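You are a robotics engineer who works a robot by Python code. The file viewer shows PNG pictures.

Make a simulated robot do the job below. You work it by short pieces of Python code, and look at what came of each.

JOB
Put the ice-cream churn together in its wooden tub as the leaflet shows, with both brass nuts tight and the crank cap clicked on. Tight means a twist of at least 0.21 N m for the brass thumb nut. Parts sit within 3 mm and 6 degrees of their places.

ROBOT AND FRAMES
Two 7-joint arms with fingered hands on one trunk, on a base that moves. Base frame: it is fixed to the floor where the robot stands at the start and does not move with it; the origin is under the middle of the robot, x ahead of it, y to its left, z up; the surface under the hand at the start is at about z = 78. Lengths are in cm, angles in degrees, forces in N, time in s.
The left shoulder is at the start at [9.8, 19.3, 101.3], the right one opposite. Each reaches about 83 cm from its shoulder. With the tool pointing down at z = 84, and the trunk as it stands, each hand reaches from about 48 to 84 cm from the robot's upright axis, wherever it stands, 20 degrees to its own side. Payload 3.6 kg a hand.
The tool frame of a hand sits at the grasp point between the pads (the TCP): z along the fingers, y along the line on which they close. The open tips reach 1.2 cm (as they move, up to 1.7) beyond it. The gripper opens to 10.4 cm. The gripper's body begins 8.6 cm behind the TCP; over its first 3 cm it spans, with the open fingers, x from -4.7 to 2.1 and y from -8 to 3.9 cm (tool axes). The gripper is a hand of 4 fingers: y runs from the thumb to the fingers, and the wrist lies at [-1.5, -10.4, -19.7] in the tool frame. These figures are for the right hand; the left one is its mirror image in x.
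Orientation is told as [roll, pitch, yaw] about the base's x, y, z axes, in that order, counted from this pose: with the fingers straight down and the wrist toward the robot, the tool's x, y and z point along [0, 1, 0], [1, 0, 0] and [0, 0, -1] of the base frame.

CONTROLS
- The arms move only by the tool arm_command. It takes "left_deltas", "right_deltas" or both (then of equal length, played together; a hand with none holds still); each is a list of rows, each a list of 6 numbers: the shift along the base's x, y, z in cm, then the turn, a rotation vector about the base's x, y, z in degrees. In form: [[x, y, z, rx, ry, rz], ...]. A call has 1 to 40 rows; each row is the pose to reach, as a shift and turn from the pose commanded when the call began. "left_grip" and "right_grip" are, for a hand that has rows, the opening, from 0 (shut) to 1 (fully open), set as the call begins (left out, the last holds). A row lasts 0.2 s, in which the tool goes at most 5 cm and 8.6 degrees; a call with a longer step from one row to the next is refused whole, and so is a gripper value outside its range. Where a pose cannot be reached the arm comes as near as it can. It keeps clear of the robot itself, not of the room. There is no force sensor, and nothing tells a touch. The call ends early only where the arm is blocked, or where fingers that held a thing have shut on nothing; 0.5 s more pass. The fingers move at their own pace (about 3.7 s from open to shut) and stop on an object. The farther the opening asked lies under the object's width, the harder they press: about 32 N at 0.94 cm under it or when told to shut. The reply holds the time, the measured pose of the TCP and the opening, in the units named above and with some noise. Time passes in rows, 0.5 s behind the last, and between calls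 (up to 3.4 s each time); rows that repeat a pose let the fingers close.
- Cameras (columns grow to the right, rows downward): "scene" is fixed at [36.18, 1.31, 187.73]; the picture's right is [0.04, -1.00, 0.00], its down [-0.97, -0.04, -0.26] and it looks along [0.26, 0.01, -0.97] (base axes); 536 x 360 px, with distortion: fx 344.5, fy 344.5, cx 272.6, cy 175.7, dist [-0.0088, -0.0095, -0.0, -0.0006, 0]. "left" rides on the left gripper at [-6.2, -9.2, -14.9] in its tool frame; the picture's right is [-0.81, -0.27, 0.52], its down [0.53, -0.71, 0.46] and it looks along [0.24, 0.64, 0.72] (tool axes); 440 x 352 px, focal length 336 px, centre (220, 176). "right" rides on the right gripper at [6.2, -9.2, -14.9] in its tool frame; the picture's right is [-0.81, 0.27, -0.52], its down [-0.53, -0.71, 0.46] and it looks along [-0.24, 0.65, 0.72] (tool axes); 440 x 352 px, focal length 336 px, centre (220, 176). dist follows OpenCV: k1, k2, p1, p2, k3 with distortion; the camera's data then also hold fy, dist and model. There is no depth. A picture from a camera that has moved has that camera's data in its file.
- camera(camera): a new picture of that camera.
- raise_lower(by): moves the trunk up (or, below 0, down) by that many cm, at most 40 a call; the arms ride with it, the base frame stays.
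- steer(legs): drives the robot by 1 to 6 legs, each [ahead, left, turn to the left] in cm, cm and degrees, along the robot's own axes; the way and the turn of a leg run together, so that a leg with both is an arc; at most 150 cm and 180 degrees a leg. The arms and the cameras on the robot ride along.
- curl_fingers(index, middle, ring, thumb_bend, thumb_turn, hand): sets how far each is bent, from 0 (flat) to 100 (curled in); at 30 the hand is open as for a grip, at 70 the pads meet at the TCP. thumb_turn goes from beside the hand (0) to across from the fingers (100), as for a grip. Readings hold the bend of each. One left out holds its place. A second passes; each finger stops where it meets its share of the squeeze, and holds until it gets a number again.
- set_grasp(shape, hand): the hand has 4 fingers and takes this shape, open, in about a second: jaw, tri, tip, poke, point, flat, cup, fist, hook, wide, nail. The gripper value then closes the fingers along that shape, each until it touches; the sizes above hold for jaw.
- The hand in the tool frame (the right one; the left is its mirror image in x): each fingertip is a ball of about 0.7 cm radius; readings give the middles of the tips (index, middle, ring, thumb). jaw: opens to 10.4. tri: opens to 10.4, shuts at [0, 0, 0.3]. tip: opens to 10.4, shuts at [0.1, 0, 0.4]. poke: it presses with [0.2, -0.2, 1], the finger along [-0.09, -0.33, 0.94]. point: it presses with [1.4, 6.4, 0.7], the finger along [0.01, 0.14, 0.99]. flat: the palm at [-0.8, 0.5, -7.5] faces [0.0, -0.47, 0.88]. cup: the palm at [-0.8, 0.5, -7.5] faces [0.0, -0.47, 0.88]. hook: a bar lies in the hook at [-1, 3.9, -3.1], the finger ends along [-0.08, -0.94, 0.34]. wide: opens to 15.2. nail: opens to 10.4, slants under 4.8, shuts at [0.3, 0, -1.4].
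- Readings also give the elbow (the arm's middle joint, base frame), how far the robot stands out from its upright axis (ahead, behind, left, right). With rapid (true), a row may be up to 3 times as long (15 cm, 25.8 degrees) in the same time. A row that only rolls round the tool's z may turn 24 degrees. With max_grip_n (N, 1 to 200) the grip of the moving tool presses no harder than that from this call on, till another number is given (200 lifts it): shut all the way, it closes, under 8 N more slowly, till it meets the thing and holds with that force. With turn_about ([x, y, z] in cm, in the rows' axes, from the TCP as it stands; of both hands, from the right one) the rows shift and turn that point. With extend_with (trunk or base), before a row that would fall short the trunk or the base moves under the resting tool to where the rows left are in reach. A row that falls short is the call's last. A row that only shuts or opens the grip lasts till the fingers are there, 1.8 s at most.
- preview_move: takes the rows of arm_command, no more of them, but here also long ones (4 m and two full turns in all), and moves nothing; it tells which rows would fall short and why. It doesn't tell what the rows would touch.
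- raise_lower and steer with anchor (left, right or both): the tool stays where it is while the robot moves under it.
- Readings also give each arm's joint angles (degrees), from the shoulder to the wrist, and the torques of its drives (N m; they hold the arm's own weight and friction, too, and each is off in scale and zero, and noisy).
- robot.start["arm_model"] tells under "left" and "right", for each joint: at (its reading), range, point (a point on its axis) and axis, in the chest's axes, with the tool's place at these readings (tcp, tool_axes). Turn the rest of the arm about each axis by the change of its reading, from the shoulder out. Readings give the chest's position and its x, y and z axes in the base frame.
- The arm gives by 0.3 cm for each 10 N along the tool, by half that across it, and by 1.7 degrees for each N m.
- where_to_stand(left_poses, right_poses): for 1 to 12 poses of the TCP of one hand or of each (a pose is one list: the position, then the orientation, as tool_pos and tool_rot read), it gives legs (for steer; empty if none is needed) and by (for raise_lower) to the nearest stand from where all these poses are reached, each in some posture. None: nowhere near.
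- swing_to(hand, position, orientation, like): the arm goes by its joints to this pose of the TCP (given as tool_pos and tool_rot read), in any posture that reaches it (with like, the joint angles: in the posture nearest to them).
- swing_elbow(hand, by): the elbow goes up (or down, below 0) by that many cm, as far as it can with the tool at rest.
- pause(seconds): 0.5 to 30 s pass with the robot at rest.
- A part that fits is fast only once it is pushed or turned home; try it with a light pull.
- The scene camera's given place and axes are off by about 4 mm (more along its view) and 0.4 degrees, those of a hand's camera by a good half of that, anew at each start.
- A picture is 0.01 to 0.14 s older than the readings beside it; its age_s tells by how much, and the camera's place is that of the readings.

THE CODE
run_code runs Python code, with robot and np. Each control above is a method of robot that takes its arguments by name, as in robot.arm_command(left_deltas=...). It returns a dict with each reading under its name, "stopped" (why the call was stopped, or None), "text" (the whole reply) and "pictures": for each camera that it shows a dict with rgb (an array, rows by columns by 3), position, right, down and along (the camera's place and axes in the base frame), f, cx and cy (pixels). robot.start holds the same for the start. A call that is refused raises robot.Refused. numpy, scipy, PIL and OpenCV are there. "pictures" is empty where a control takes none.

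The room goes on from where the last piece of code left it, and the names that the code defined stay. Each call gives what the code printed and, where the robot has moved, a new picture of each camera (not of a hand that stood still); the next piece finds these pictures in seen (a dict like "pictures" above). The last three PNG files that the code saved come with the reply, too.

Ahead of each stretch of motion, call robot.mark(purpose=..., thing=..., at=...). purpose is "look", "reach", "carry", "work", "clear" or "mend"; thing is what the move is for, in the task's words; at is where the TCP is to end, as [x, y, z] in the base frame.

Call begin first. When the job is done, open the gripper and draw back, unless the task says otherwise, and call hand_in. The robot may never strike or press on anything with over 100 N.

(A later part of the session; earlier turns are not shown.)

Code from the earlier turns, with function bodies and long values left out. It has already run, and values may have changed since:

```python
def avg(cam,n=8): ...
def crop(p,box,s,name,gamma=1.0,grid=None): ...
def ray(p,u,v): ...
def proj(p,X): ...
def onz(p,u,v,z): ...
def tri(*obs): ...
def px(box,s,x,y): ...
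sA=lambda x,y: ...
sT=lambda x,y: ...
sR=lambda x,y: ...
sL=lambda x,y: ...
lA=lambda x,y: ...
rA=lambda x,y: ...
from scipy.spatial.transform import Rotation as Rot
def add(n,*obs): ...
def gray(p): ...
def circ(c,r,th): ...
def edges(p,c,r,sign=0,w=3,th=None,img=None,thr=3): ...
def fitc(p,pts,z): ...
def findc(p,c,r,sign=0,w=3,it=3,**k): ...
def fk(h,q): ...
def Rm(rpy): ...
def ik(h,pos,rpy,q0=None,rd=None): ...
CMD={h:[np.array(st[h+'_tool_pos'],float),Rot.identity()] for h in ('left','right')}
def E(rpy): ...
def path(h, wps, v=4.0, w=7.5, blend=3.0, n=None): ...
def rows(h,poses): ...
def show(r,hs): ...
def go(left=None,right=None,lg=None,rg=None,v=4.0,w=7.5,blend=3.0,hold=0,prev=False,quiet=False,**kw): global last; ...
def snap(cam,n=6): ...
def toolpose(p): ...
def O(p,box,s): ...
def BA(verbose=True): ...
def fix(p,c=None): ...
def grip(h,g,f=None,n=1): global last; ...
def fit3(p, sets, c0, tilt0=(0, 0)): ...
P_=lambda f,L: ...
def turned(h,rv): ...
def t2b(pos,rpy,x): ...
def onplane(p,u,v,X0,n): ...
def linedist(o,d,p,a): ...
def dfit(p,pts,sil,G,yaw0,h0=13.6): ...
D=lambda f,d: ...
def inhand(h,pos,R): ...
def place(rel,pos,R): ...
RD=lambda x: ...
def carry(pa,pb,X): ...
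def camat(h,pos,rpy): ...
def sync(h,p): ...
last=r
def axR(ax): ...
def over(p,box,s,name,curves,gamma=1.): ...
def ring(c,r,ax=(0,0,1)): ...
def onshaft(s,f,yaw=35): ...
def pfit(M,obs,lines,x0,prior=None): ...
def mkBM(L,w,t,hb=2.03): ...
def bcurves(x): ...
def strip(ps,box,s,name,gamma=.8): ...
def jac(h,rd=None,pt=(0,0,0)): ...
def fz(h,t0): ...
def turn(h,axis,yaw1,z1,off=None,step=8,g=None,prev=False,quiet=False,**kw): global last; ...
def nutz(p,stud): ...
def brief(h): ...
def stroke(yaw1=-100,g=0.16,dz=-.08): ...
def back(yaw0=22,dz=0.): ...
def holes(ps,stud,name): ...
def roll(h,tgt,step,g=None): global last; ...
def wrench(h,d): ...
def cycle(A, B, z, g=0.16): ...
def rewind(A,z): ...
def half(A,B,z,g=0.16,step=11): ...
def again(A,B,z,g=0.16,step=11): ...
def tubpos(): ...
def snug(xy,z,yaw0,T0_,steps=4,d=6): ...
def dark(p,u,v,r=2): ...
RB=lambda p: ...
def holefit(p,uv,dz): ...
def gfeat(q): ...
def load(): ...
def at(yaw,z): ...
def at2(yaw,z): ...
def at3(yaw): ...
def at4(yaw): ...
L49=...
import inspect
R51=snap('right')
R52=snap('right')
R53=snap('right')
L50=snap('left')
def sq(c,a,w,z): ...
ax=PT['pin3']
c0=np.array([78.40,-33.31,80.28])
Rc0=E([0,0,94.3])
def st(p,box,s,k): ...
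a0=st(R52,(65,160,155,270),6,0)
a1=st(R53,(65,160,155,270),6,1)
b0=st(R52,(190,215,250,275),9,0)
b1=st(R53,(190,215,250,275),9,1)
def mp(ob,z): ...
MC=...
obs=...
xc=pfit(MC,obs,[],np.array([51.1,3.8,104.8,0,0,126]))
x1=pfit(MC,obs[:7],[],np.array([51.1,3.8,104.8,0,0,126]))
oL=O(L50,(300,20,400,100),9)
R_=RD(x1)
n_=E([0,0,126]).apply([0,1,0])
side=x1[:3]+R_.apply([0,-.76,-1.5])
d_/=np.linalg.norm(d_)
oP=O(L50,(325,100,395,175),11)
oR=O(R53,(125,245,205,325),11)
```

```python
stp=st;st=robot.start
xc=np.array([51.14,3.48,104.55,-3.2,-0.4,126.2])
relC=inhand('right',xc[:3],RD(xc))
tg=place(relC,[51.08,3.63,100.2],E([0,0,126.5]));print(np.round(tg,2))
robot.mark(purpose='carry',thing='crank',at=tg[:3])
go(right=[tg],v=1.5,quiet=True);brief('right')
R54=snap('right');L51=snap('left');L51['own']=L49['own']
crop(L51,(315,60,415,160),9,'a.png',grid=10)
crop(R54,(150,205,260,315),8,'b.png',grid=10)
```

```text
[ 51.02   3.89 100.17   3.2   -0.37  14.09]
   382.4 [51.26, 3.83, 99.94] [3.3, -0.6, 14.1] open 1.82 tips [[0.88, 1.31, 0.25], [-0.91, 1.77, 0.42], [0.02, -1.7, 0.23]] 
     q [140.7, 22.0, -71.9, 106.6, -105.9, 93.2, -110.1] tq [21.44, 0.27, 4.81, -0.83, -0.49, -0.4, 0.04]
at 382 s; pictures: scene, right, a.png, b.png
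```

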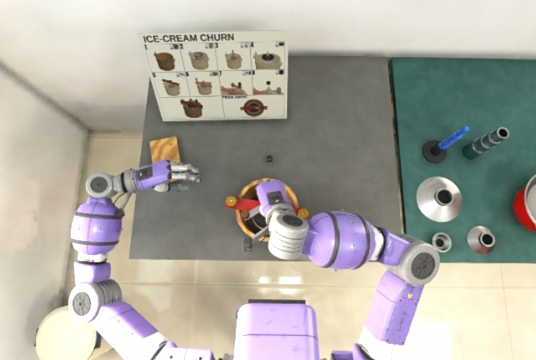

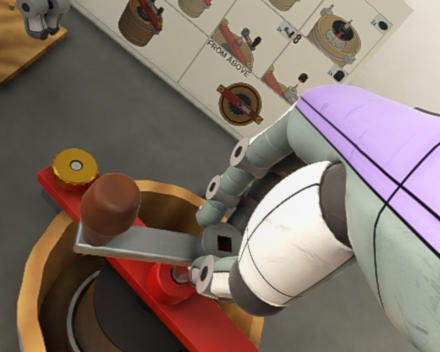

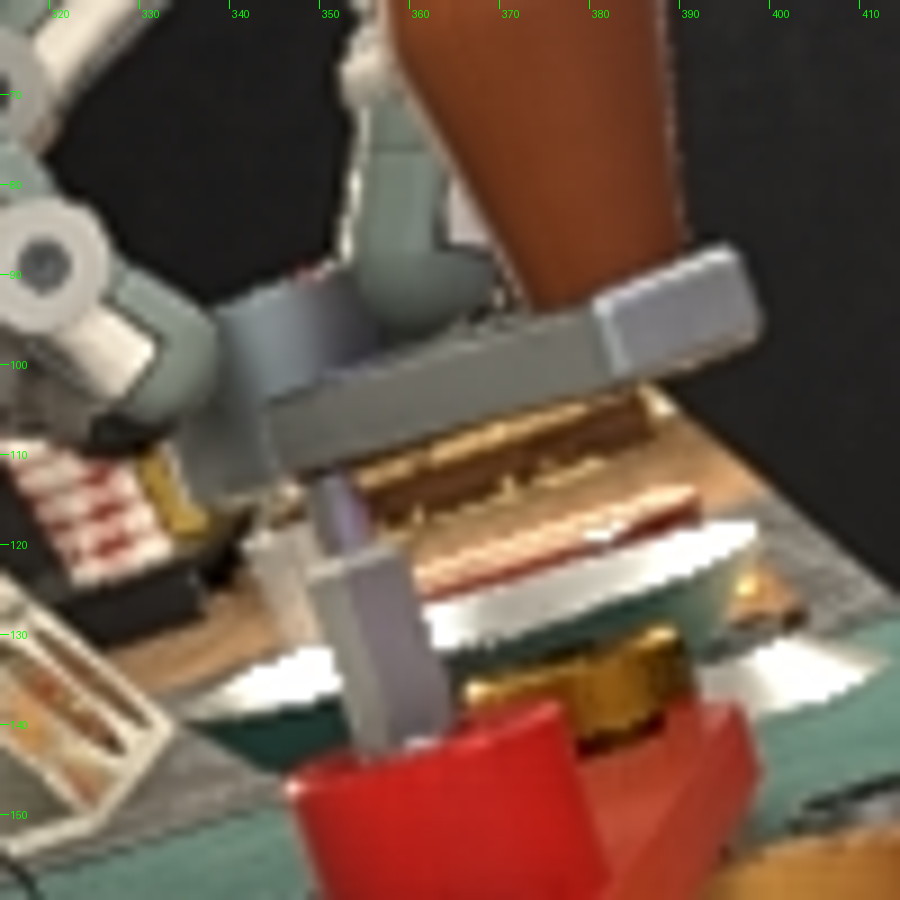

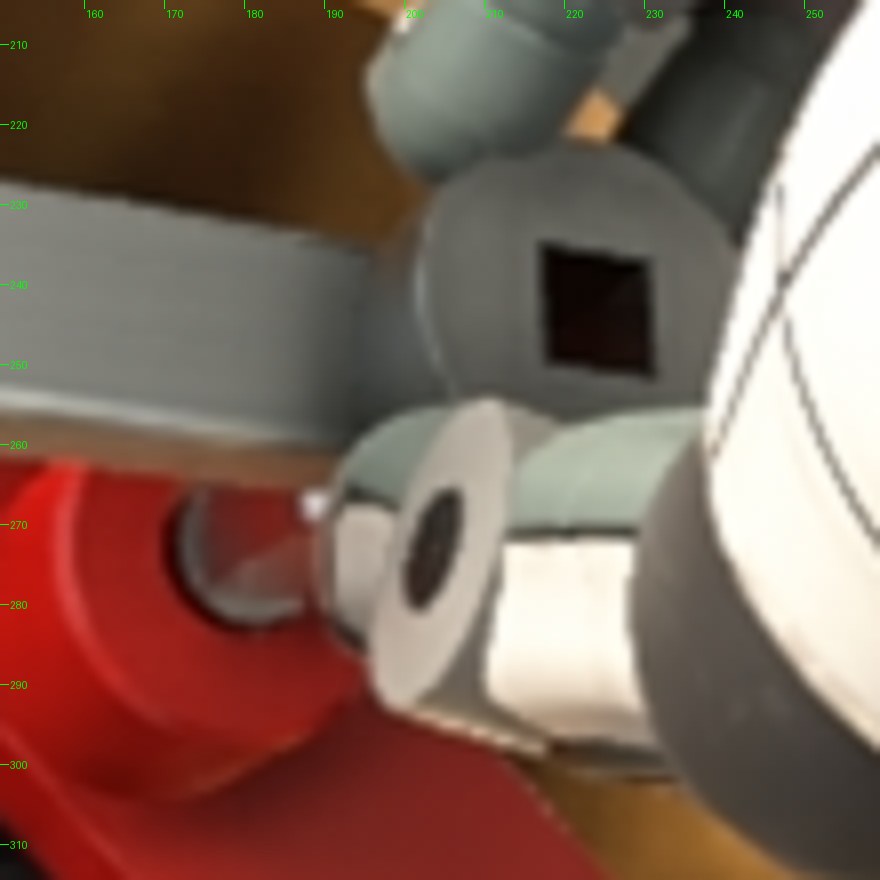

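```python
strip([R53,R54],(65,160,155,270),6,'a.png')
strip([R53,R54],(190,215,250,275),9,'b.png')
crop(L51,(325,80,375,130),18,'c.png',grid=10,gamma=.8)
```

```text
at 382 s; pictures: a.png, b.png, c.png
```

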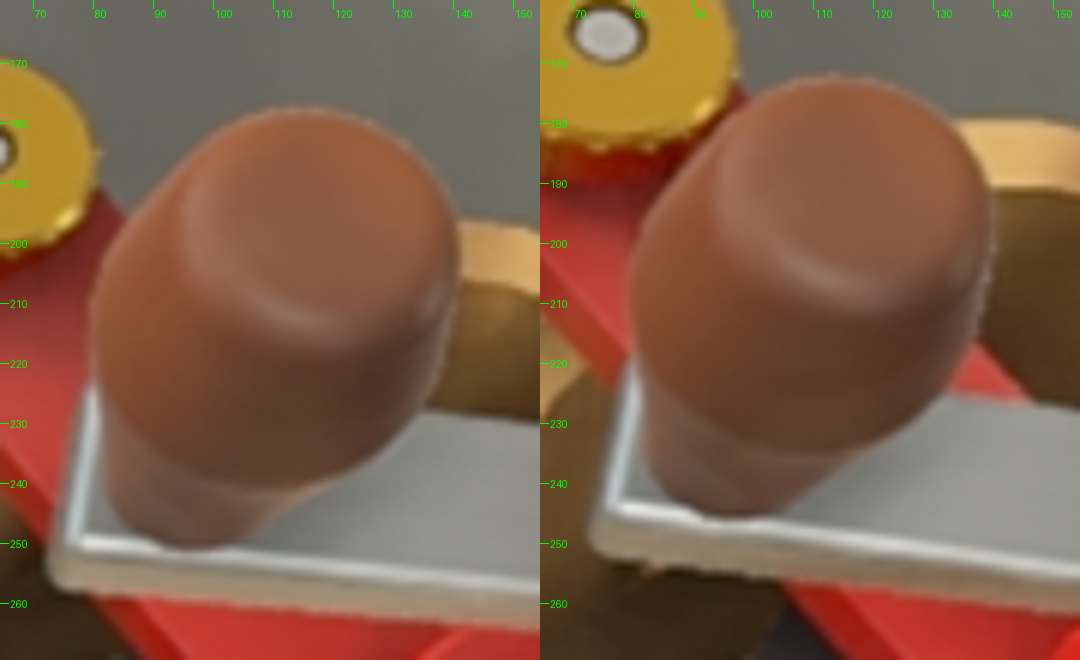

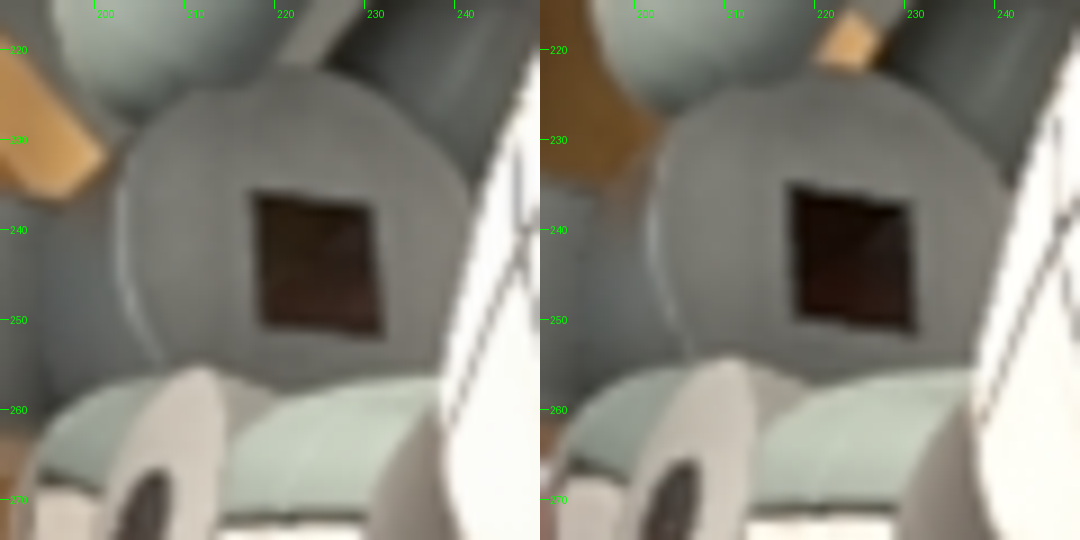

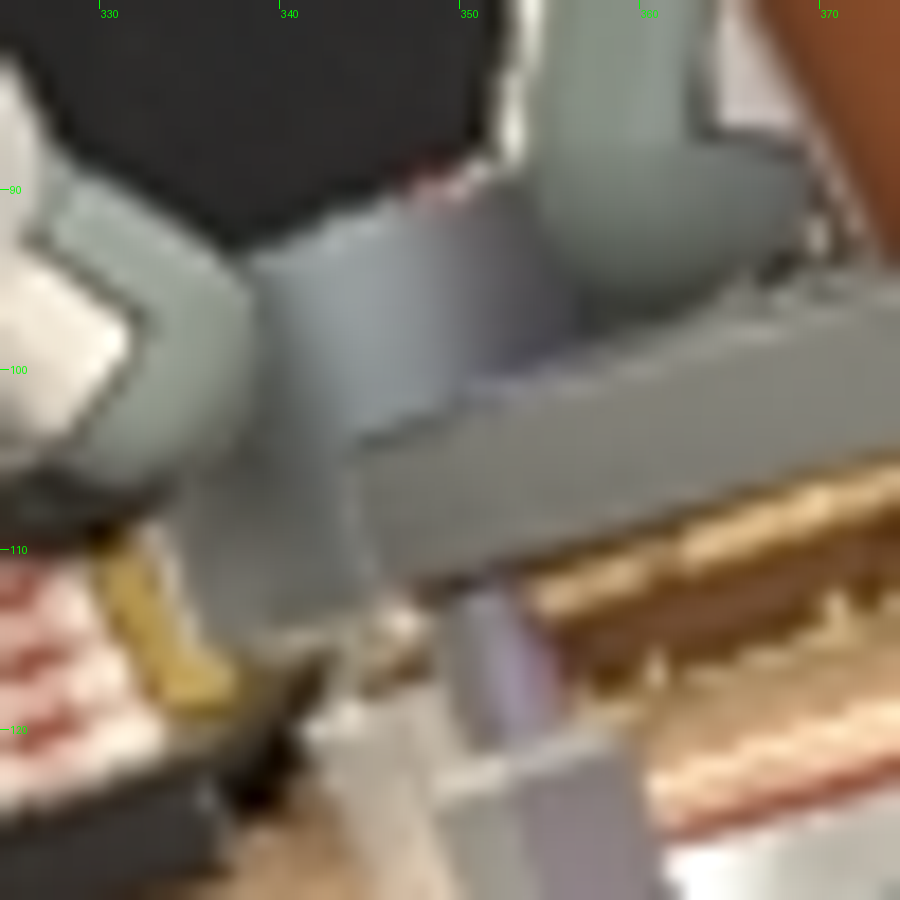

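```python
a1=stp(R54,(65,160,155,270),6,1);b1=stp(R54,(190,215,250,275),9,1)
oL=O(L51,(315,60,415,160),9);oL2=O(L51,(325,80,375,130),18);oR=O(R54,(150,205,260,315),8)
obs=[('h0',b1(786,183)),('h1',b1(911,203)),('h2',b1(919,334)),('h3',b1(796,317)),('kt',a1(853,196)),('kb',a1(730,521)),('ec',a1(615,505)),
     ('e_tl',oL(590,293)),('e_tr',oL(736,239)),('e_bl',oL(618,384)),('e_br',oL(769,330))]
x1=pfit(MC,obs[:7],[],np.array([51.1,3.8,100,0,0,126]))
x2=pfit(MC,obs,[],np.array([51.1,3.8,100,0,0,126]))
print('sqbot',tri(oP(392,468),oR(252,543)))
for nm,a in dict(botL=(212,655),L=(178,560),top=(350,215),pin=(490,590),sqt=(530,755)).items():
    print(nm,onplane(L51,*oL2(*a)[1:],x1[:3]-(d_*1.3 if nm=='top' else 0),d_))
over(R54,(150,245,220,315),12,'a.png',[sq([51.13,3.64],126.5,.8,94.33),sq([51.09,3.62],126.5,.8,96.6),ring([51.13,3.64,94.33],.62)])
over(R53,(125,245,205,325),11,'b.png',[sq([51.13,3.64],126.5,.8,94.33),sq([51.09,3.62],126.5,.8,96.6),ring([51.13,3.64,94.33],.62)])
```

```text
pos [ 51.14   3.58 100.28] tilt,yaw [ -0.74  -0.62 124.6 ] sd [0.03 0.01 0.05 0.44 0.4  0.25] 
res [ 0.2 -0.  -0.3 -0.3  0.3  0.7 -0.3 -0.2 -0.  -0.   0.7 -0.8 -0.5  0.7]
pos [ 51.18   3.57 100.22] tilt,yaw [ -0.32  -1.99 123.68] sd [0.02 0.01 0.03 0.55 0.67 0.38] 
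res [ 0.6 -0.2  0.1 -0.  -0.1  1.  -0.7 -0.3 -0.2  0.1  2.3 -5.1  1.7 -4.2  2.6  0.3  4.3  0.8  1.7 -0.6  2.1 -0.1]
sqbot (array([51.17,  3.53, 94.33]), [0.01, 0.01])
botL [52.54  3.72 98.07]
L [52.56  3.72 98.65]
top [ 51.01   4.88 100.11]
pin [51.05  3.58 97.9 ]
sqt [51.12  3.58 96.94]
at 382 s; pictures: a.png, b.png
```

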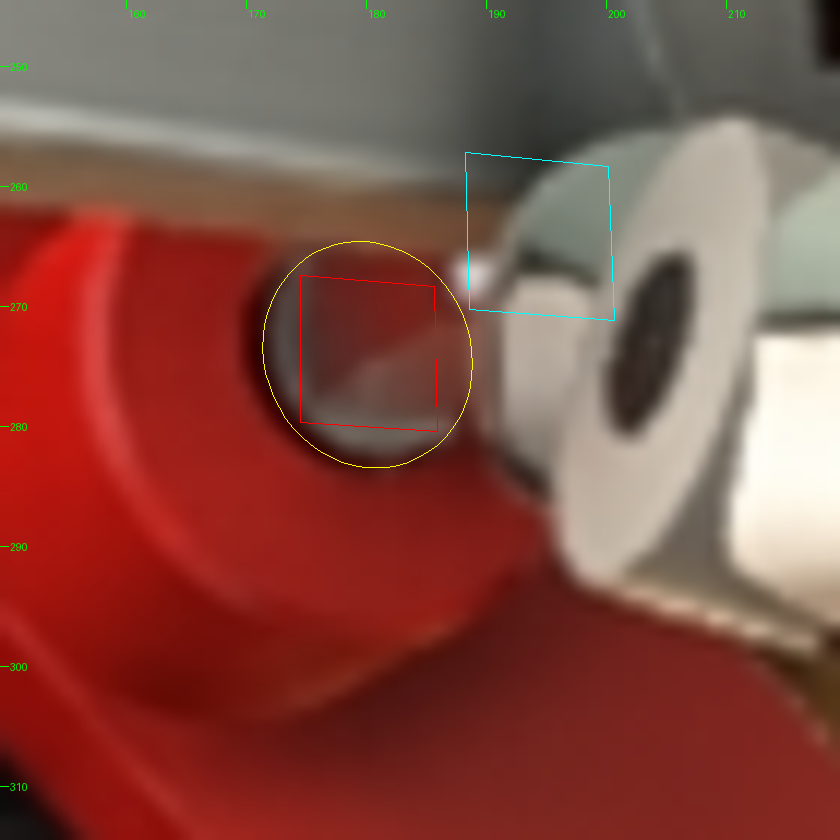

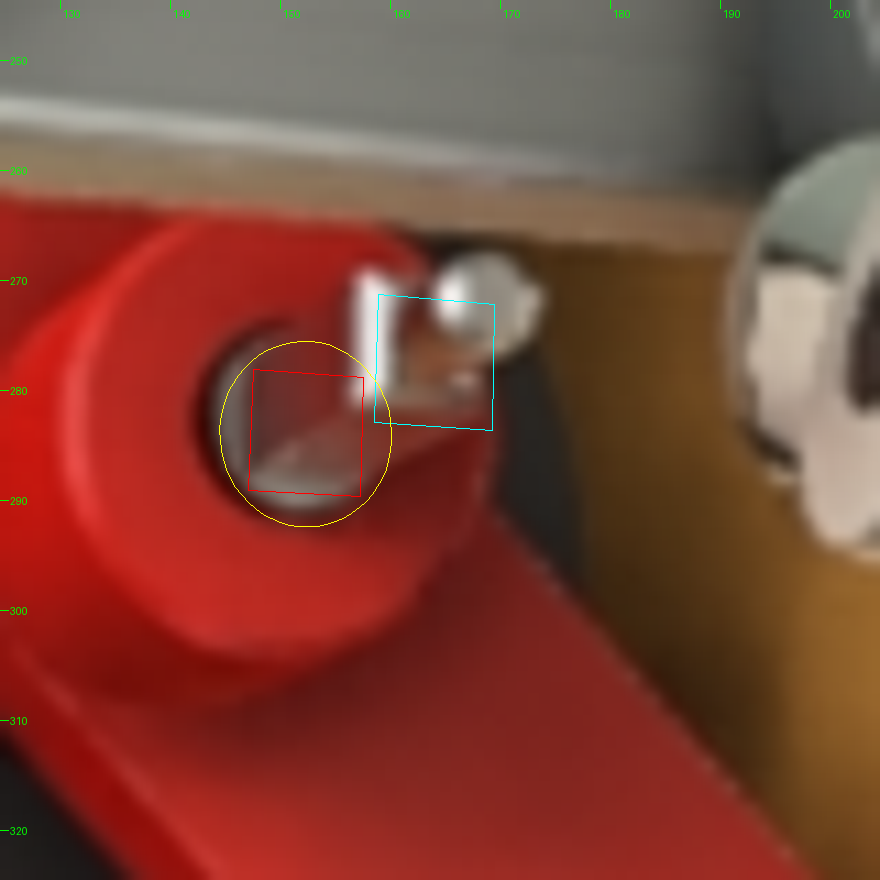

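```python
def T(*ob): return tri(*[(fix(p),u,v) for p,u,v in ob])
oR3=O(R53,(125,245,205,325),11)
print('pin',T(oP(292,120),oR3(490,303)))
print('sqtop',T(oP(320,232),oR3(424,345)))
print('sqbot',T(oP(392,468),oR3(298,415)))
oR4=O(R54,(150,245,220,315),12)
sb=T(oP(392,468),oR4(368,340));print('sqbot54',sb)
over(R54,(150,245,220,315),12,'a.png',[sq(sb[0],126.5,.8,sb[0][2]),sq(sb[0],126.5,.8,sb[0][2]+2.25),ring(sb[0],.62)])
over(L51,(315,60,415,160),9,'b.png',[x1[:3]+RD(x1).apply(ring([0,0,0],1.3)),x1[:3]+RD(x1).apply(ring([0,0,-2],1.3)),x1[:3]+RD(x1).apply([MC[k] for k in ['e_tl','e_tr','e_br','e_bl','e_tl']])])
```

```text
pin (array([50.99,  3.83, 98.07]), [0.05, 0.05])
sqtop (array([51.03,  3.82, 97.01]), [0.08, 0.08])
sqbot (array([51.08,  3.83, 94.73]), [0.06, 0.06])
sqbot54 (array([51.08,  3.74, 94.71]), [0.08, 0.08])
at 382 s; pictures: a.png, b.png
```

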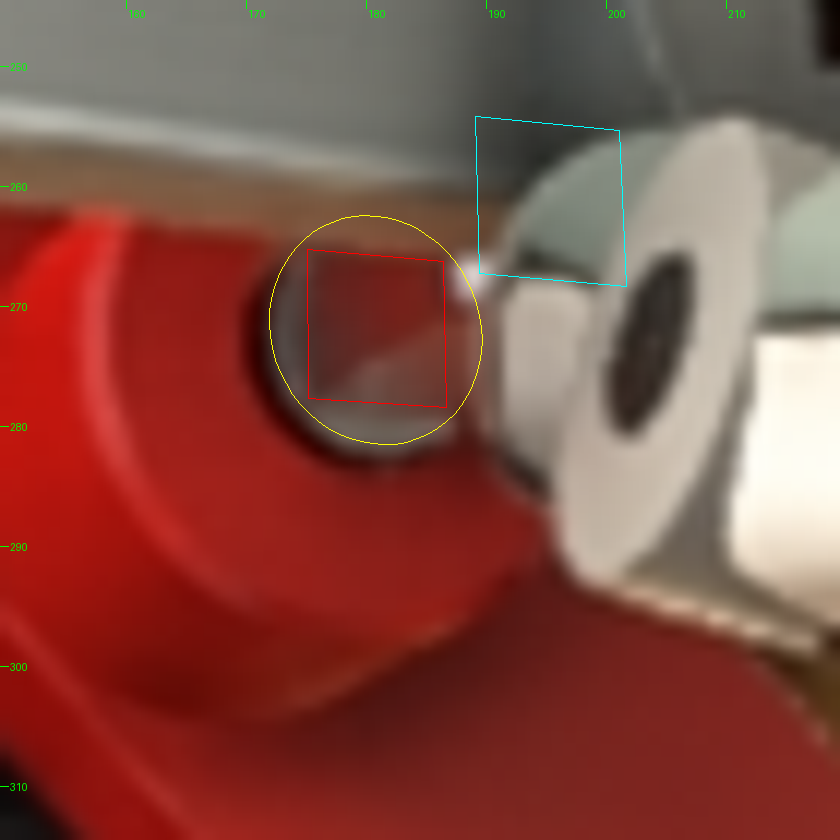

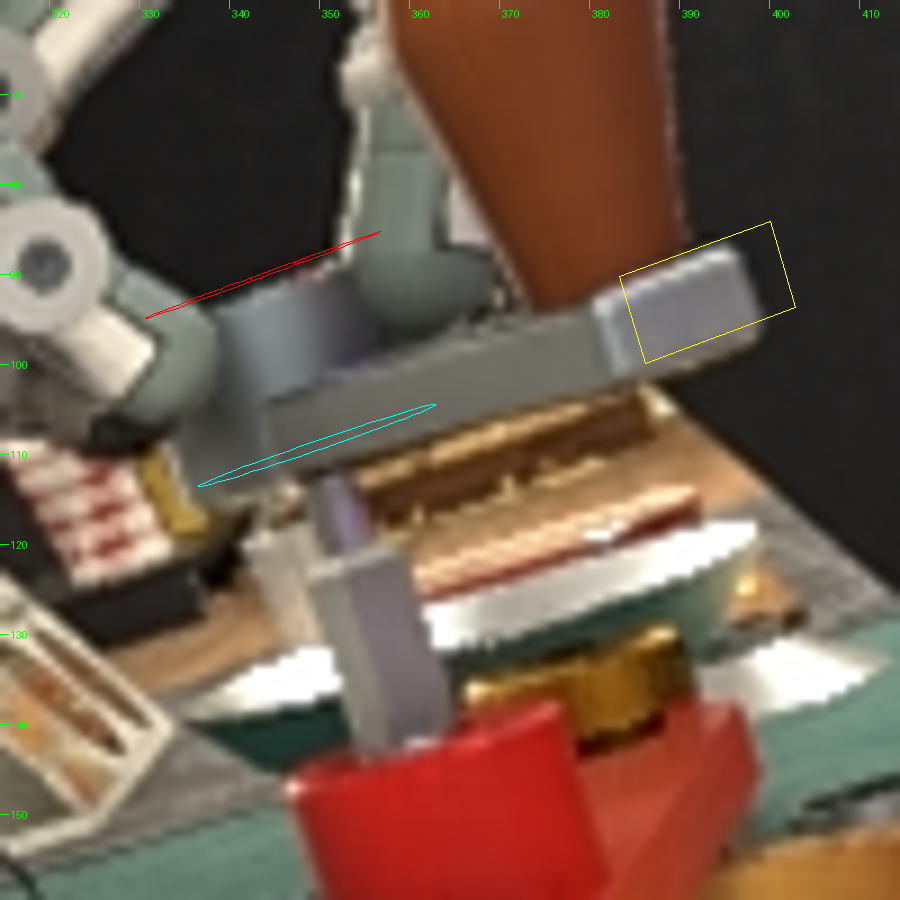

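```python
def nudge(h,d,rv=(0,0,0),**k):
    p,R=CMD[h];t=list(p+np.array(d))+list((Rot.from_rotvec(rv,degrees=True)*R).as_euler('xyz',degrees=True))
    go(**{h:[t]},quiet=True,**k);brief(h);print('   cmd',np.round(t,2))
def both():
    r=snap('right');l=snap('left');l['own']=L49['own'];return r,l
robot.mark(purpose='carry',thing='crank',at=[50.75,4.1,96.6])
nudge('right',[-.25,.21,.08],[.4,.5,2])
R55,L52=both()
strip([L51,L52],(325,80,375,130),11,'a.png')
strip([R54,R55],(155,215,245,305),6,'b.png')
```

```text
382.9 [50.98, 4.14, 100.13] [3.9, 0.2, 16.3] open 1.82 tips [[0.88, 1.31, 0.25], [-0.91, 1.77, 0.42], [0.02, -1.7, 0.23]] 
     q [140.2, 22.1, -71.2, 106.1, -104.7, 92.3, -112.2] tq [21.96, 0.36, 4.83, -1.37, -0.49, -0.46, 0.1]
   cmd [ 50.77   4.1  100.25   3.72   0.    16.09]
at 383 s; pictures: scene, a.png, b.png
```

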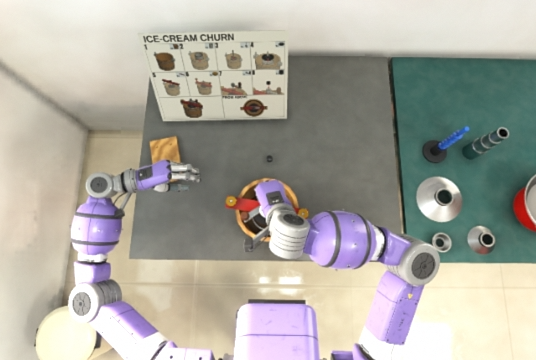

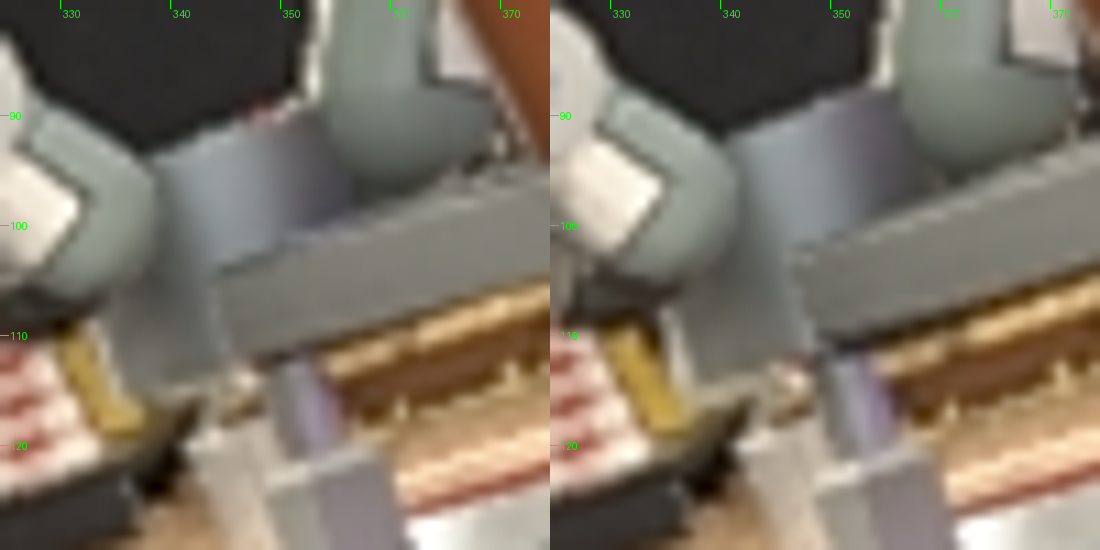

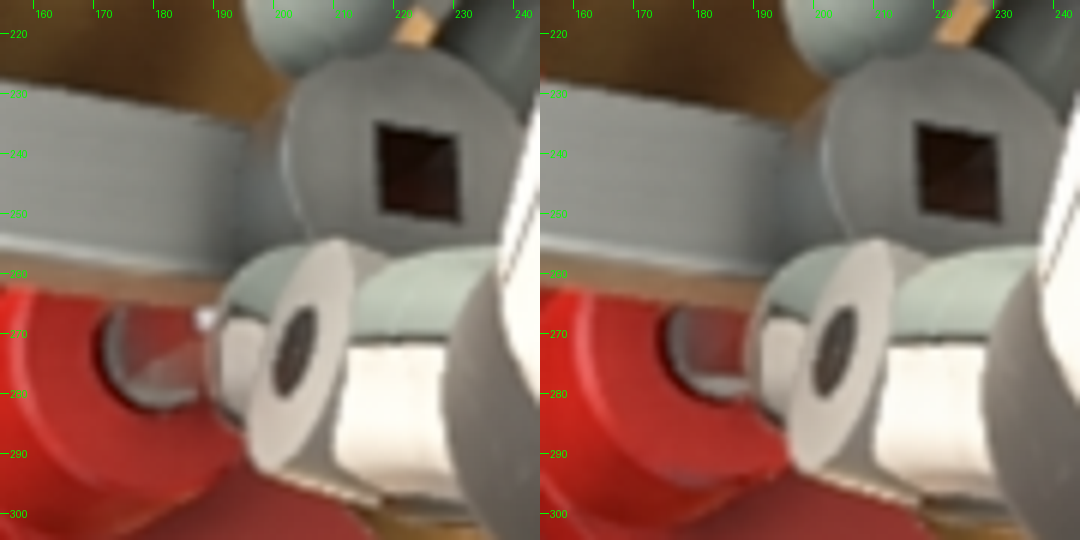

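```python
print(onz(fix(R54),180.2,272.8,94.75),onz(fix(R54),224.3,243,100.08))
print(onz(fix(R55),184.4,270.6,94.75),onz(fix(R55),224.3,243,100.22))
nudge('right',[-.06,0,-.8],v=.4)
R56,L53=both()
strip([L52,L53],(325,85,375,135),11,'a.png')
strip([R55,R56],(155,215,245,305),6,'b.png')
```

```text
[50.98  3.75 94.75] [ 51.28   3.55 100.08]
[51.14  3.9  94.75] [ 51.11   3.83 100.22]
   384.1 [50.88, 4.11, 99.3] [3.9, 0.0, 16.2] open 1.82 tips [[0.88, 1.31, 0.25], [-0.91, 1.77, 0.42], [0.14, -1.68, 0.18]] 
     q [139.6, 22.3, -71.6, 107.2, -105.3, 92.0, -111.4] tq [21.46, 0.33, 4.62, -0.96, -0.58, -0.26, 0.2]
   cmd [50.71  4.1  99.45  3.72  0.   16.09]
at 384 s; pictures: scene, right, a.png, b.png
```

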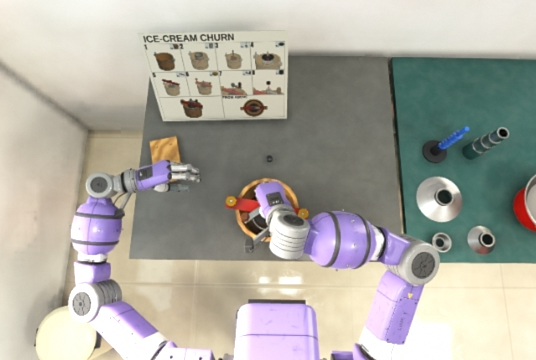

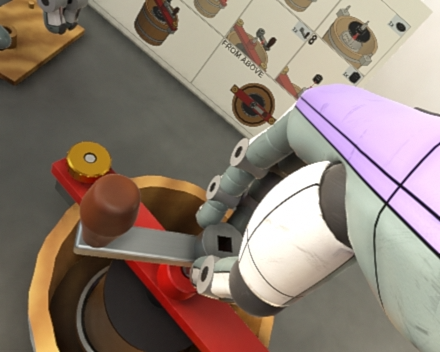

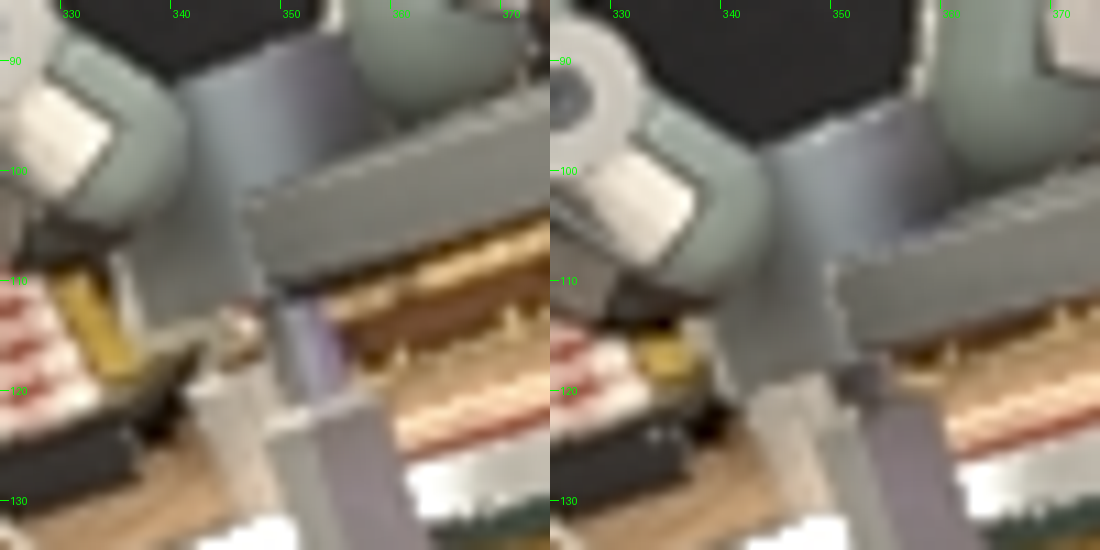

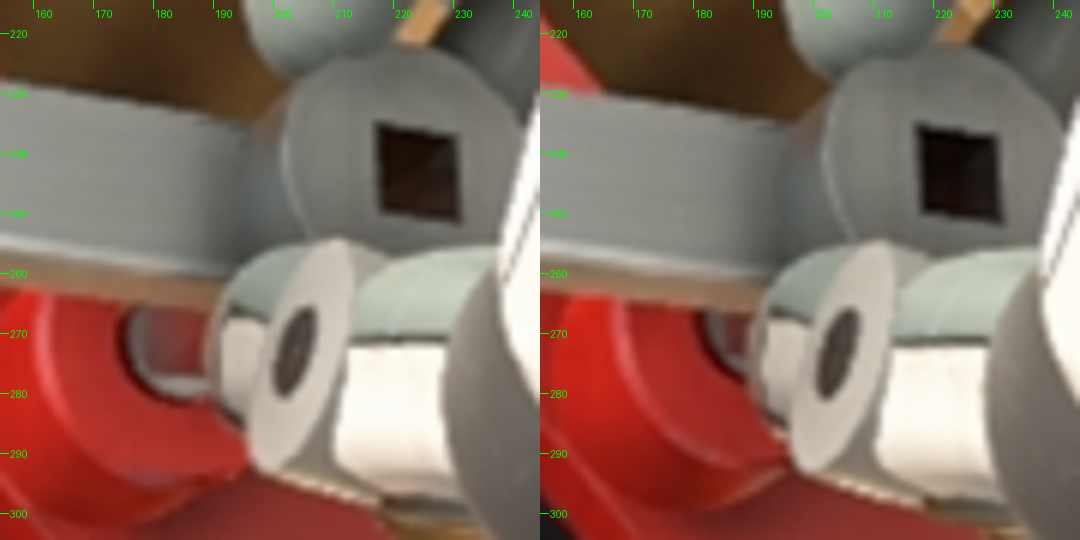

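```python
nudge('right',[0.02,0.02,-.75],[0,0,-1],v=.3)
R57,L54=both()
strip([L53,L54],(325,80,405,160),7,'a.png')
strip([R56,R57],(65,160,245,305),3,'b.png')
```

```text
385.2 [51.0, 4.22, 98.49] [3.7, -0.1, 15.2] open 1.82 tips [[0.88, 1.31, 0.25], [-0.91, 1.77, 0.42], [0.14, -1.68, 0.18]] 
     q [138.9, 22.4, -72.4, 108.0, -106.5, 92.0, -109.9] tq [21.84, 0.13, 4.76, -0.88, -0.62, -0.43, 0.14]
   cmd [50.73  4.12 98.7   3.72  0.   15.09]
at 385 s; pictures: scene, right, a.png, b.png
```

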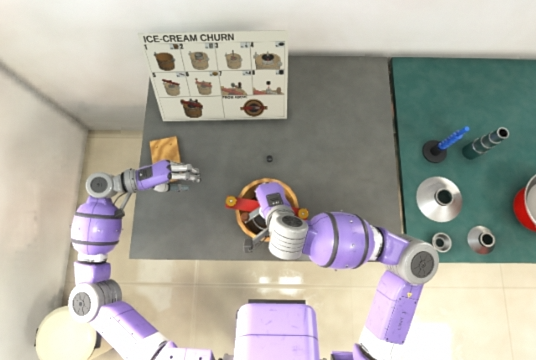

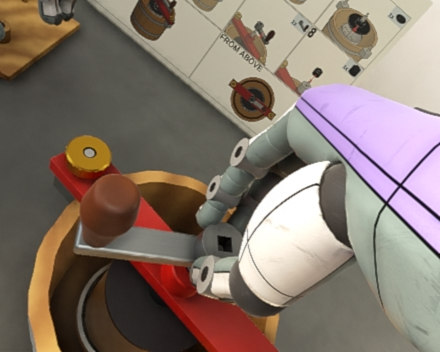

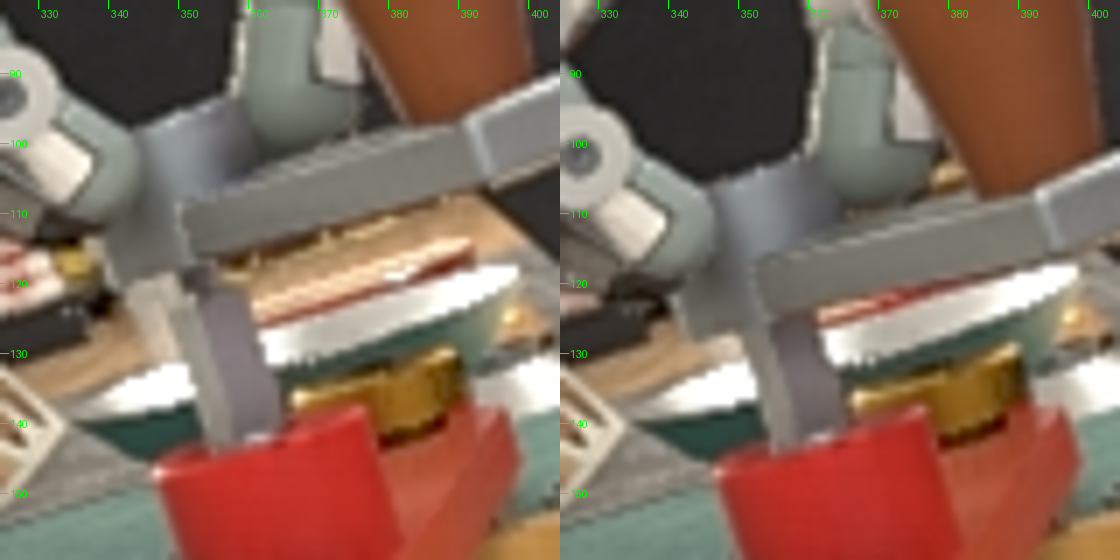

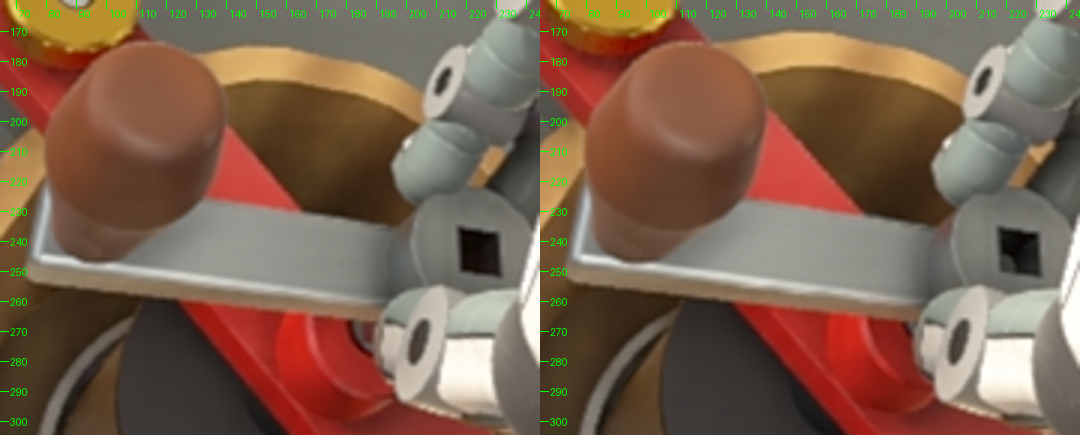

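```python
nudge('right',[-0.03,-0.03,-1.75],[0.5,0.3,0],v=.5)
R58,L55=both()
strip([L54,L55],(325,90,405,170),7,'a.png')
strip([R57,R58],(65,160,245,305),3,'b.png')
```

```text
386.6 [50.91, 4.12, 96.82] [4.3, 0.4, 15.3] open 1.82 tips [[0.88, 1.31, 0.25], [-0.91, 1.77, 0.42], [0.14, -1.68, 0.18]] 
     q [137.0, 23.0, -73.3, 109.5, -107.9, 90.8, -108.9] tq [21.96, 0.18, 4.81, -1.26, -0.58, -0.43, 0.15]
   cmd [50.7   4.09 96.95  4.28  0.16 15.09]
at 387 s; pictures: scene, right, a.png, b.png
```

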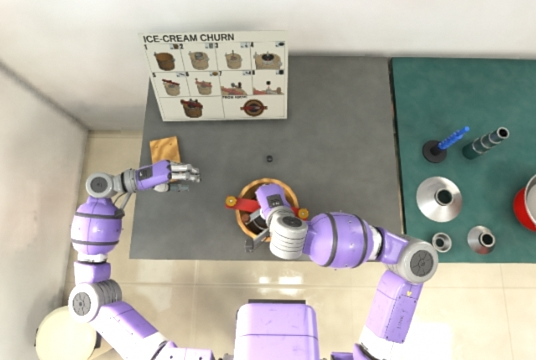

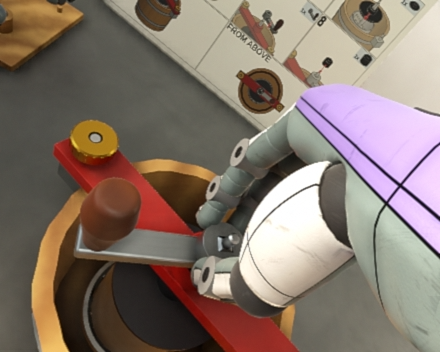

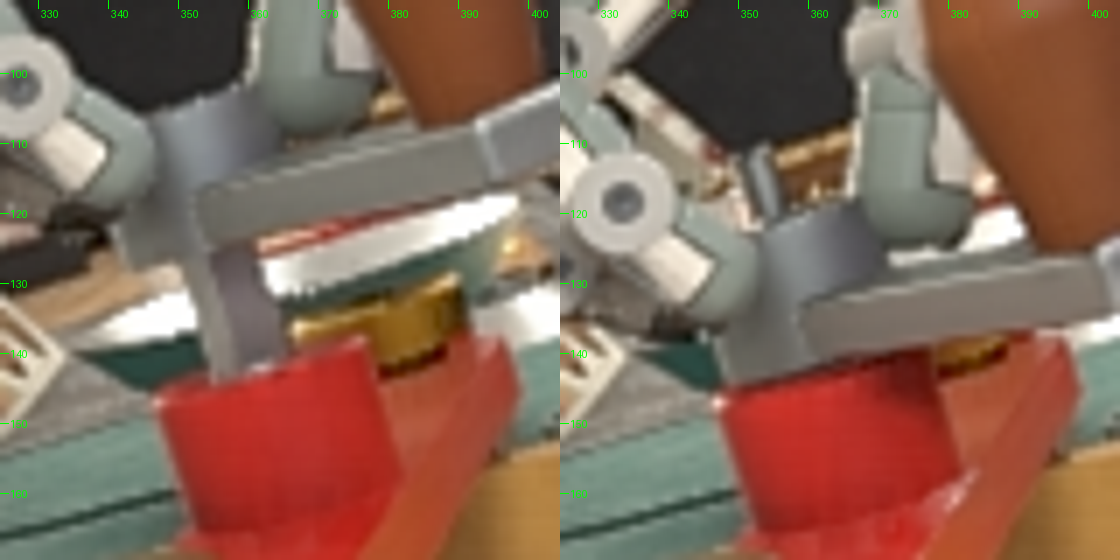

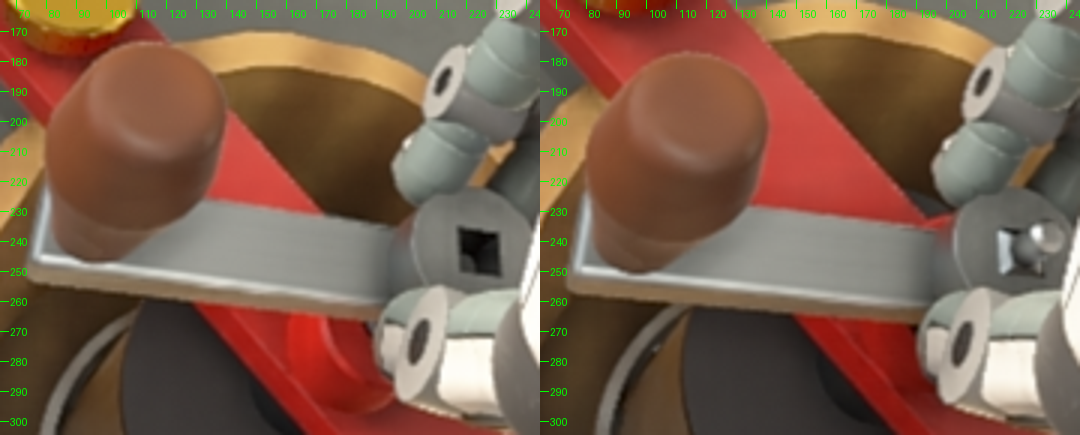

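```python
robot.mark(purpose='work',thing='crank',at=[50.7,4.1,96.6])
nudge('right',[0,0,-.35],v=.4)
R59,L56=both()
strip([L55,L56],(325,90,405,170),7,'a.png')
crop(L56,(280,20,440,180),5.5,'b.png',grid=20)
strip([R58,R59],(65,160,245,305),3,'c.png')
print(onz(fix(R59),224.3,243,96.8),last['right_tool_pos'])
```

```text
387.3 [50.82, 4.14, 96.83] [4.4, 0.1, 15.2] open 1.83 tips [[0.88, 1.31, 0.25], [-0.91, 1.77, 0.42], [0.14, -1.68, 0.18]] 
     q [136.8, 23.2, -73.4, 109.9, -108.3, 90.6, -108.6] tq [19.7, -0.84, 3.3, -0.96, -0.02, 0.13, 0.03]
   cmd [50.7   4.09 96.6   4.28  0.16 15.09]
[50.93  3.9  96.8 ] [50.82, 4.14, 96.83]
at 387 s; pictures: scene, a.png, b.png, c.png
```

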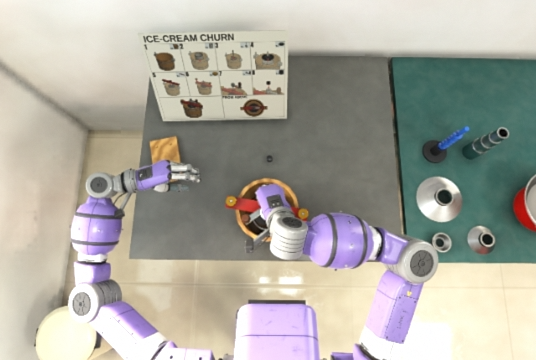

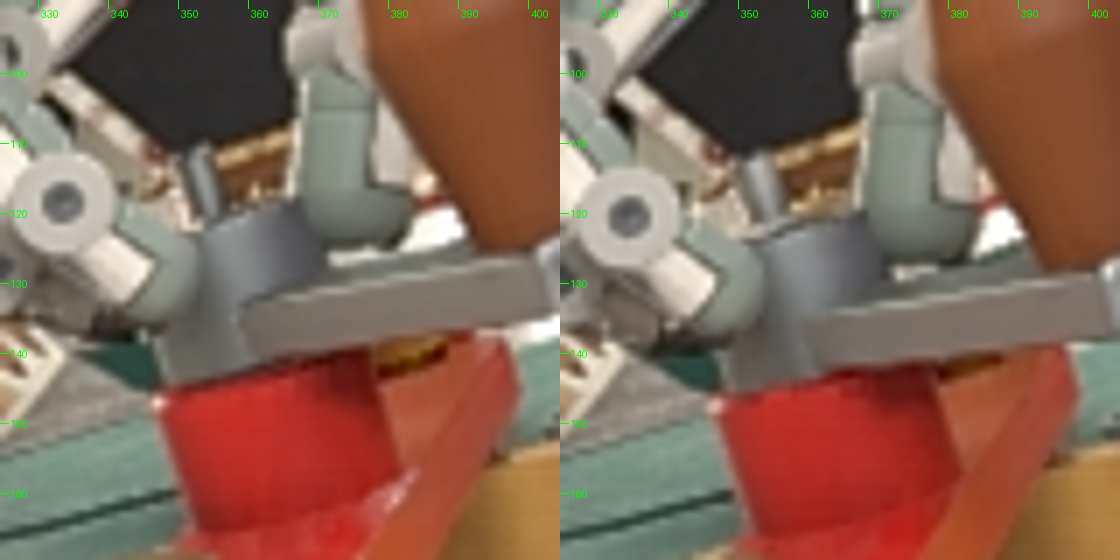

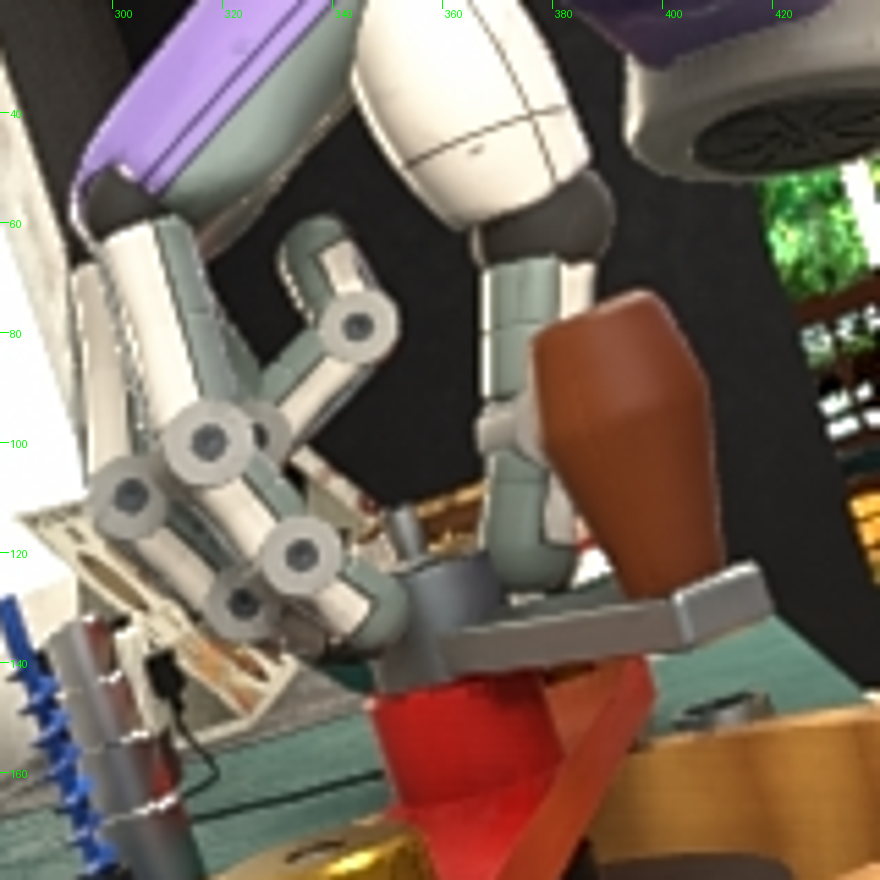

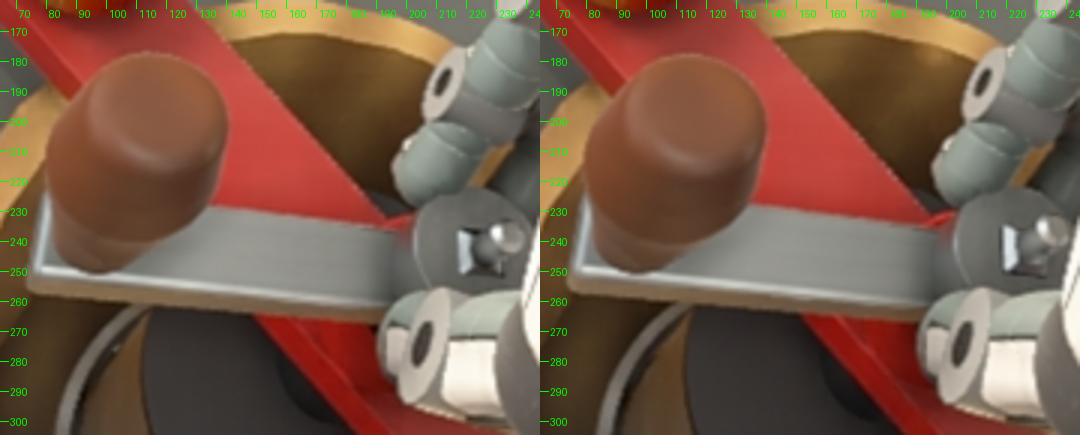

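```python
robot.mark(purpose='work',thing='crank',at=[50.7,3.9,96.95])
offv=E([0,0,42]).apply([-.11,.24,0])+[.07,-.03,0]
turn('right',[50.81,3.85],57,96.95,off=offv,step=7,prev=True)
turn('right',[50.81,3.85],57,96.95,off=offv,step=7,quiet=True);brief('right');print(CMD['right'][0])
R60,L57=both()
crop(L57,(280,40,440,200),5.5,'b.png',grid=20)
strip([R59,R60],(65,160,245,305),3,'c.png')
```

```text
every row is in reach
right fingertips at the last pose, as now bent (base frame): [[50.7, 5.5, 96.6], [52.4, 4.9, 96.4], [53.1, 2.0, 103.2], [49.8, 2.5, 96.6]]
   389.1 [50.79, 3.91, 96.78] [4.2, 0.0, 57.0] open 1.82 tips [[0.88, 1.31, 0.25], [-0.91, 1.77, 0.42], [0.14, -1.68, 0.18]] 
     q [129.6, 27.1, -65.9, 101.4, -90.8, 78.0, -160.1] tq [23.0, -0.73, 5.29, -0.69, -0.23, -0.56, 0.06]
[50.64  3.92 96.95]
at 389 s; pictures: scene, right, b.png, c.png
```

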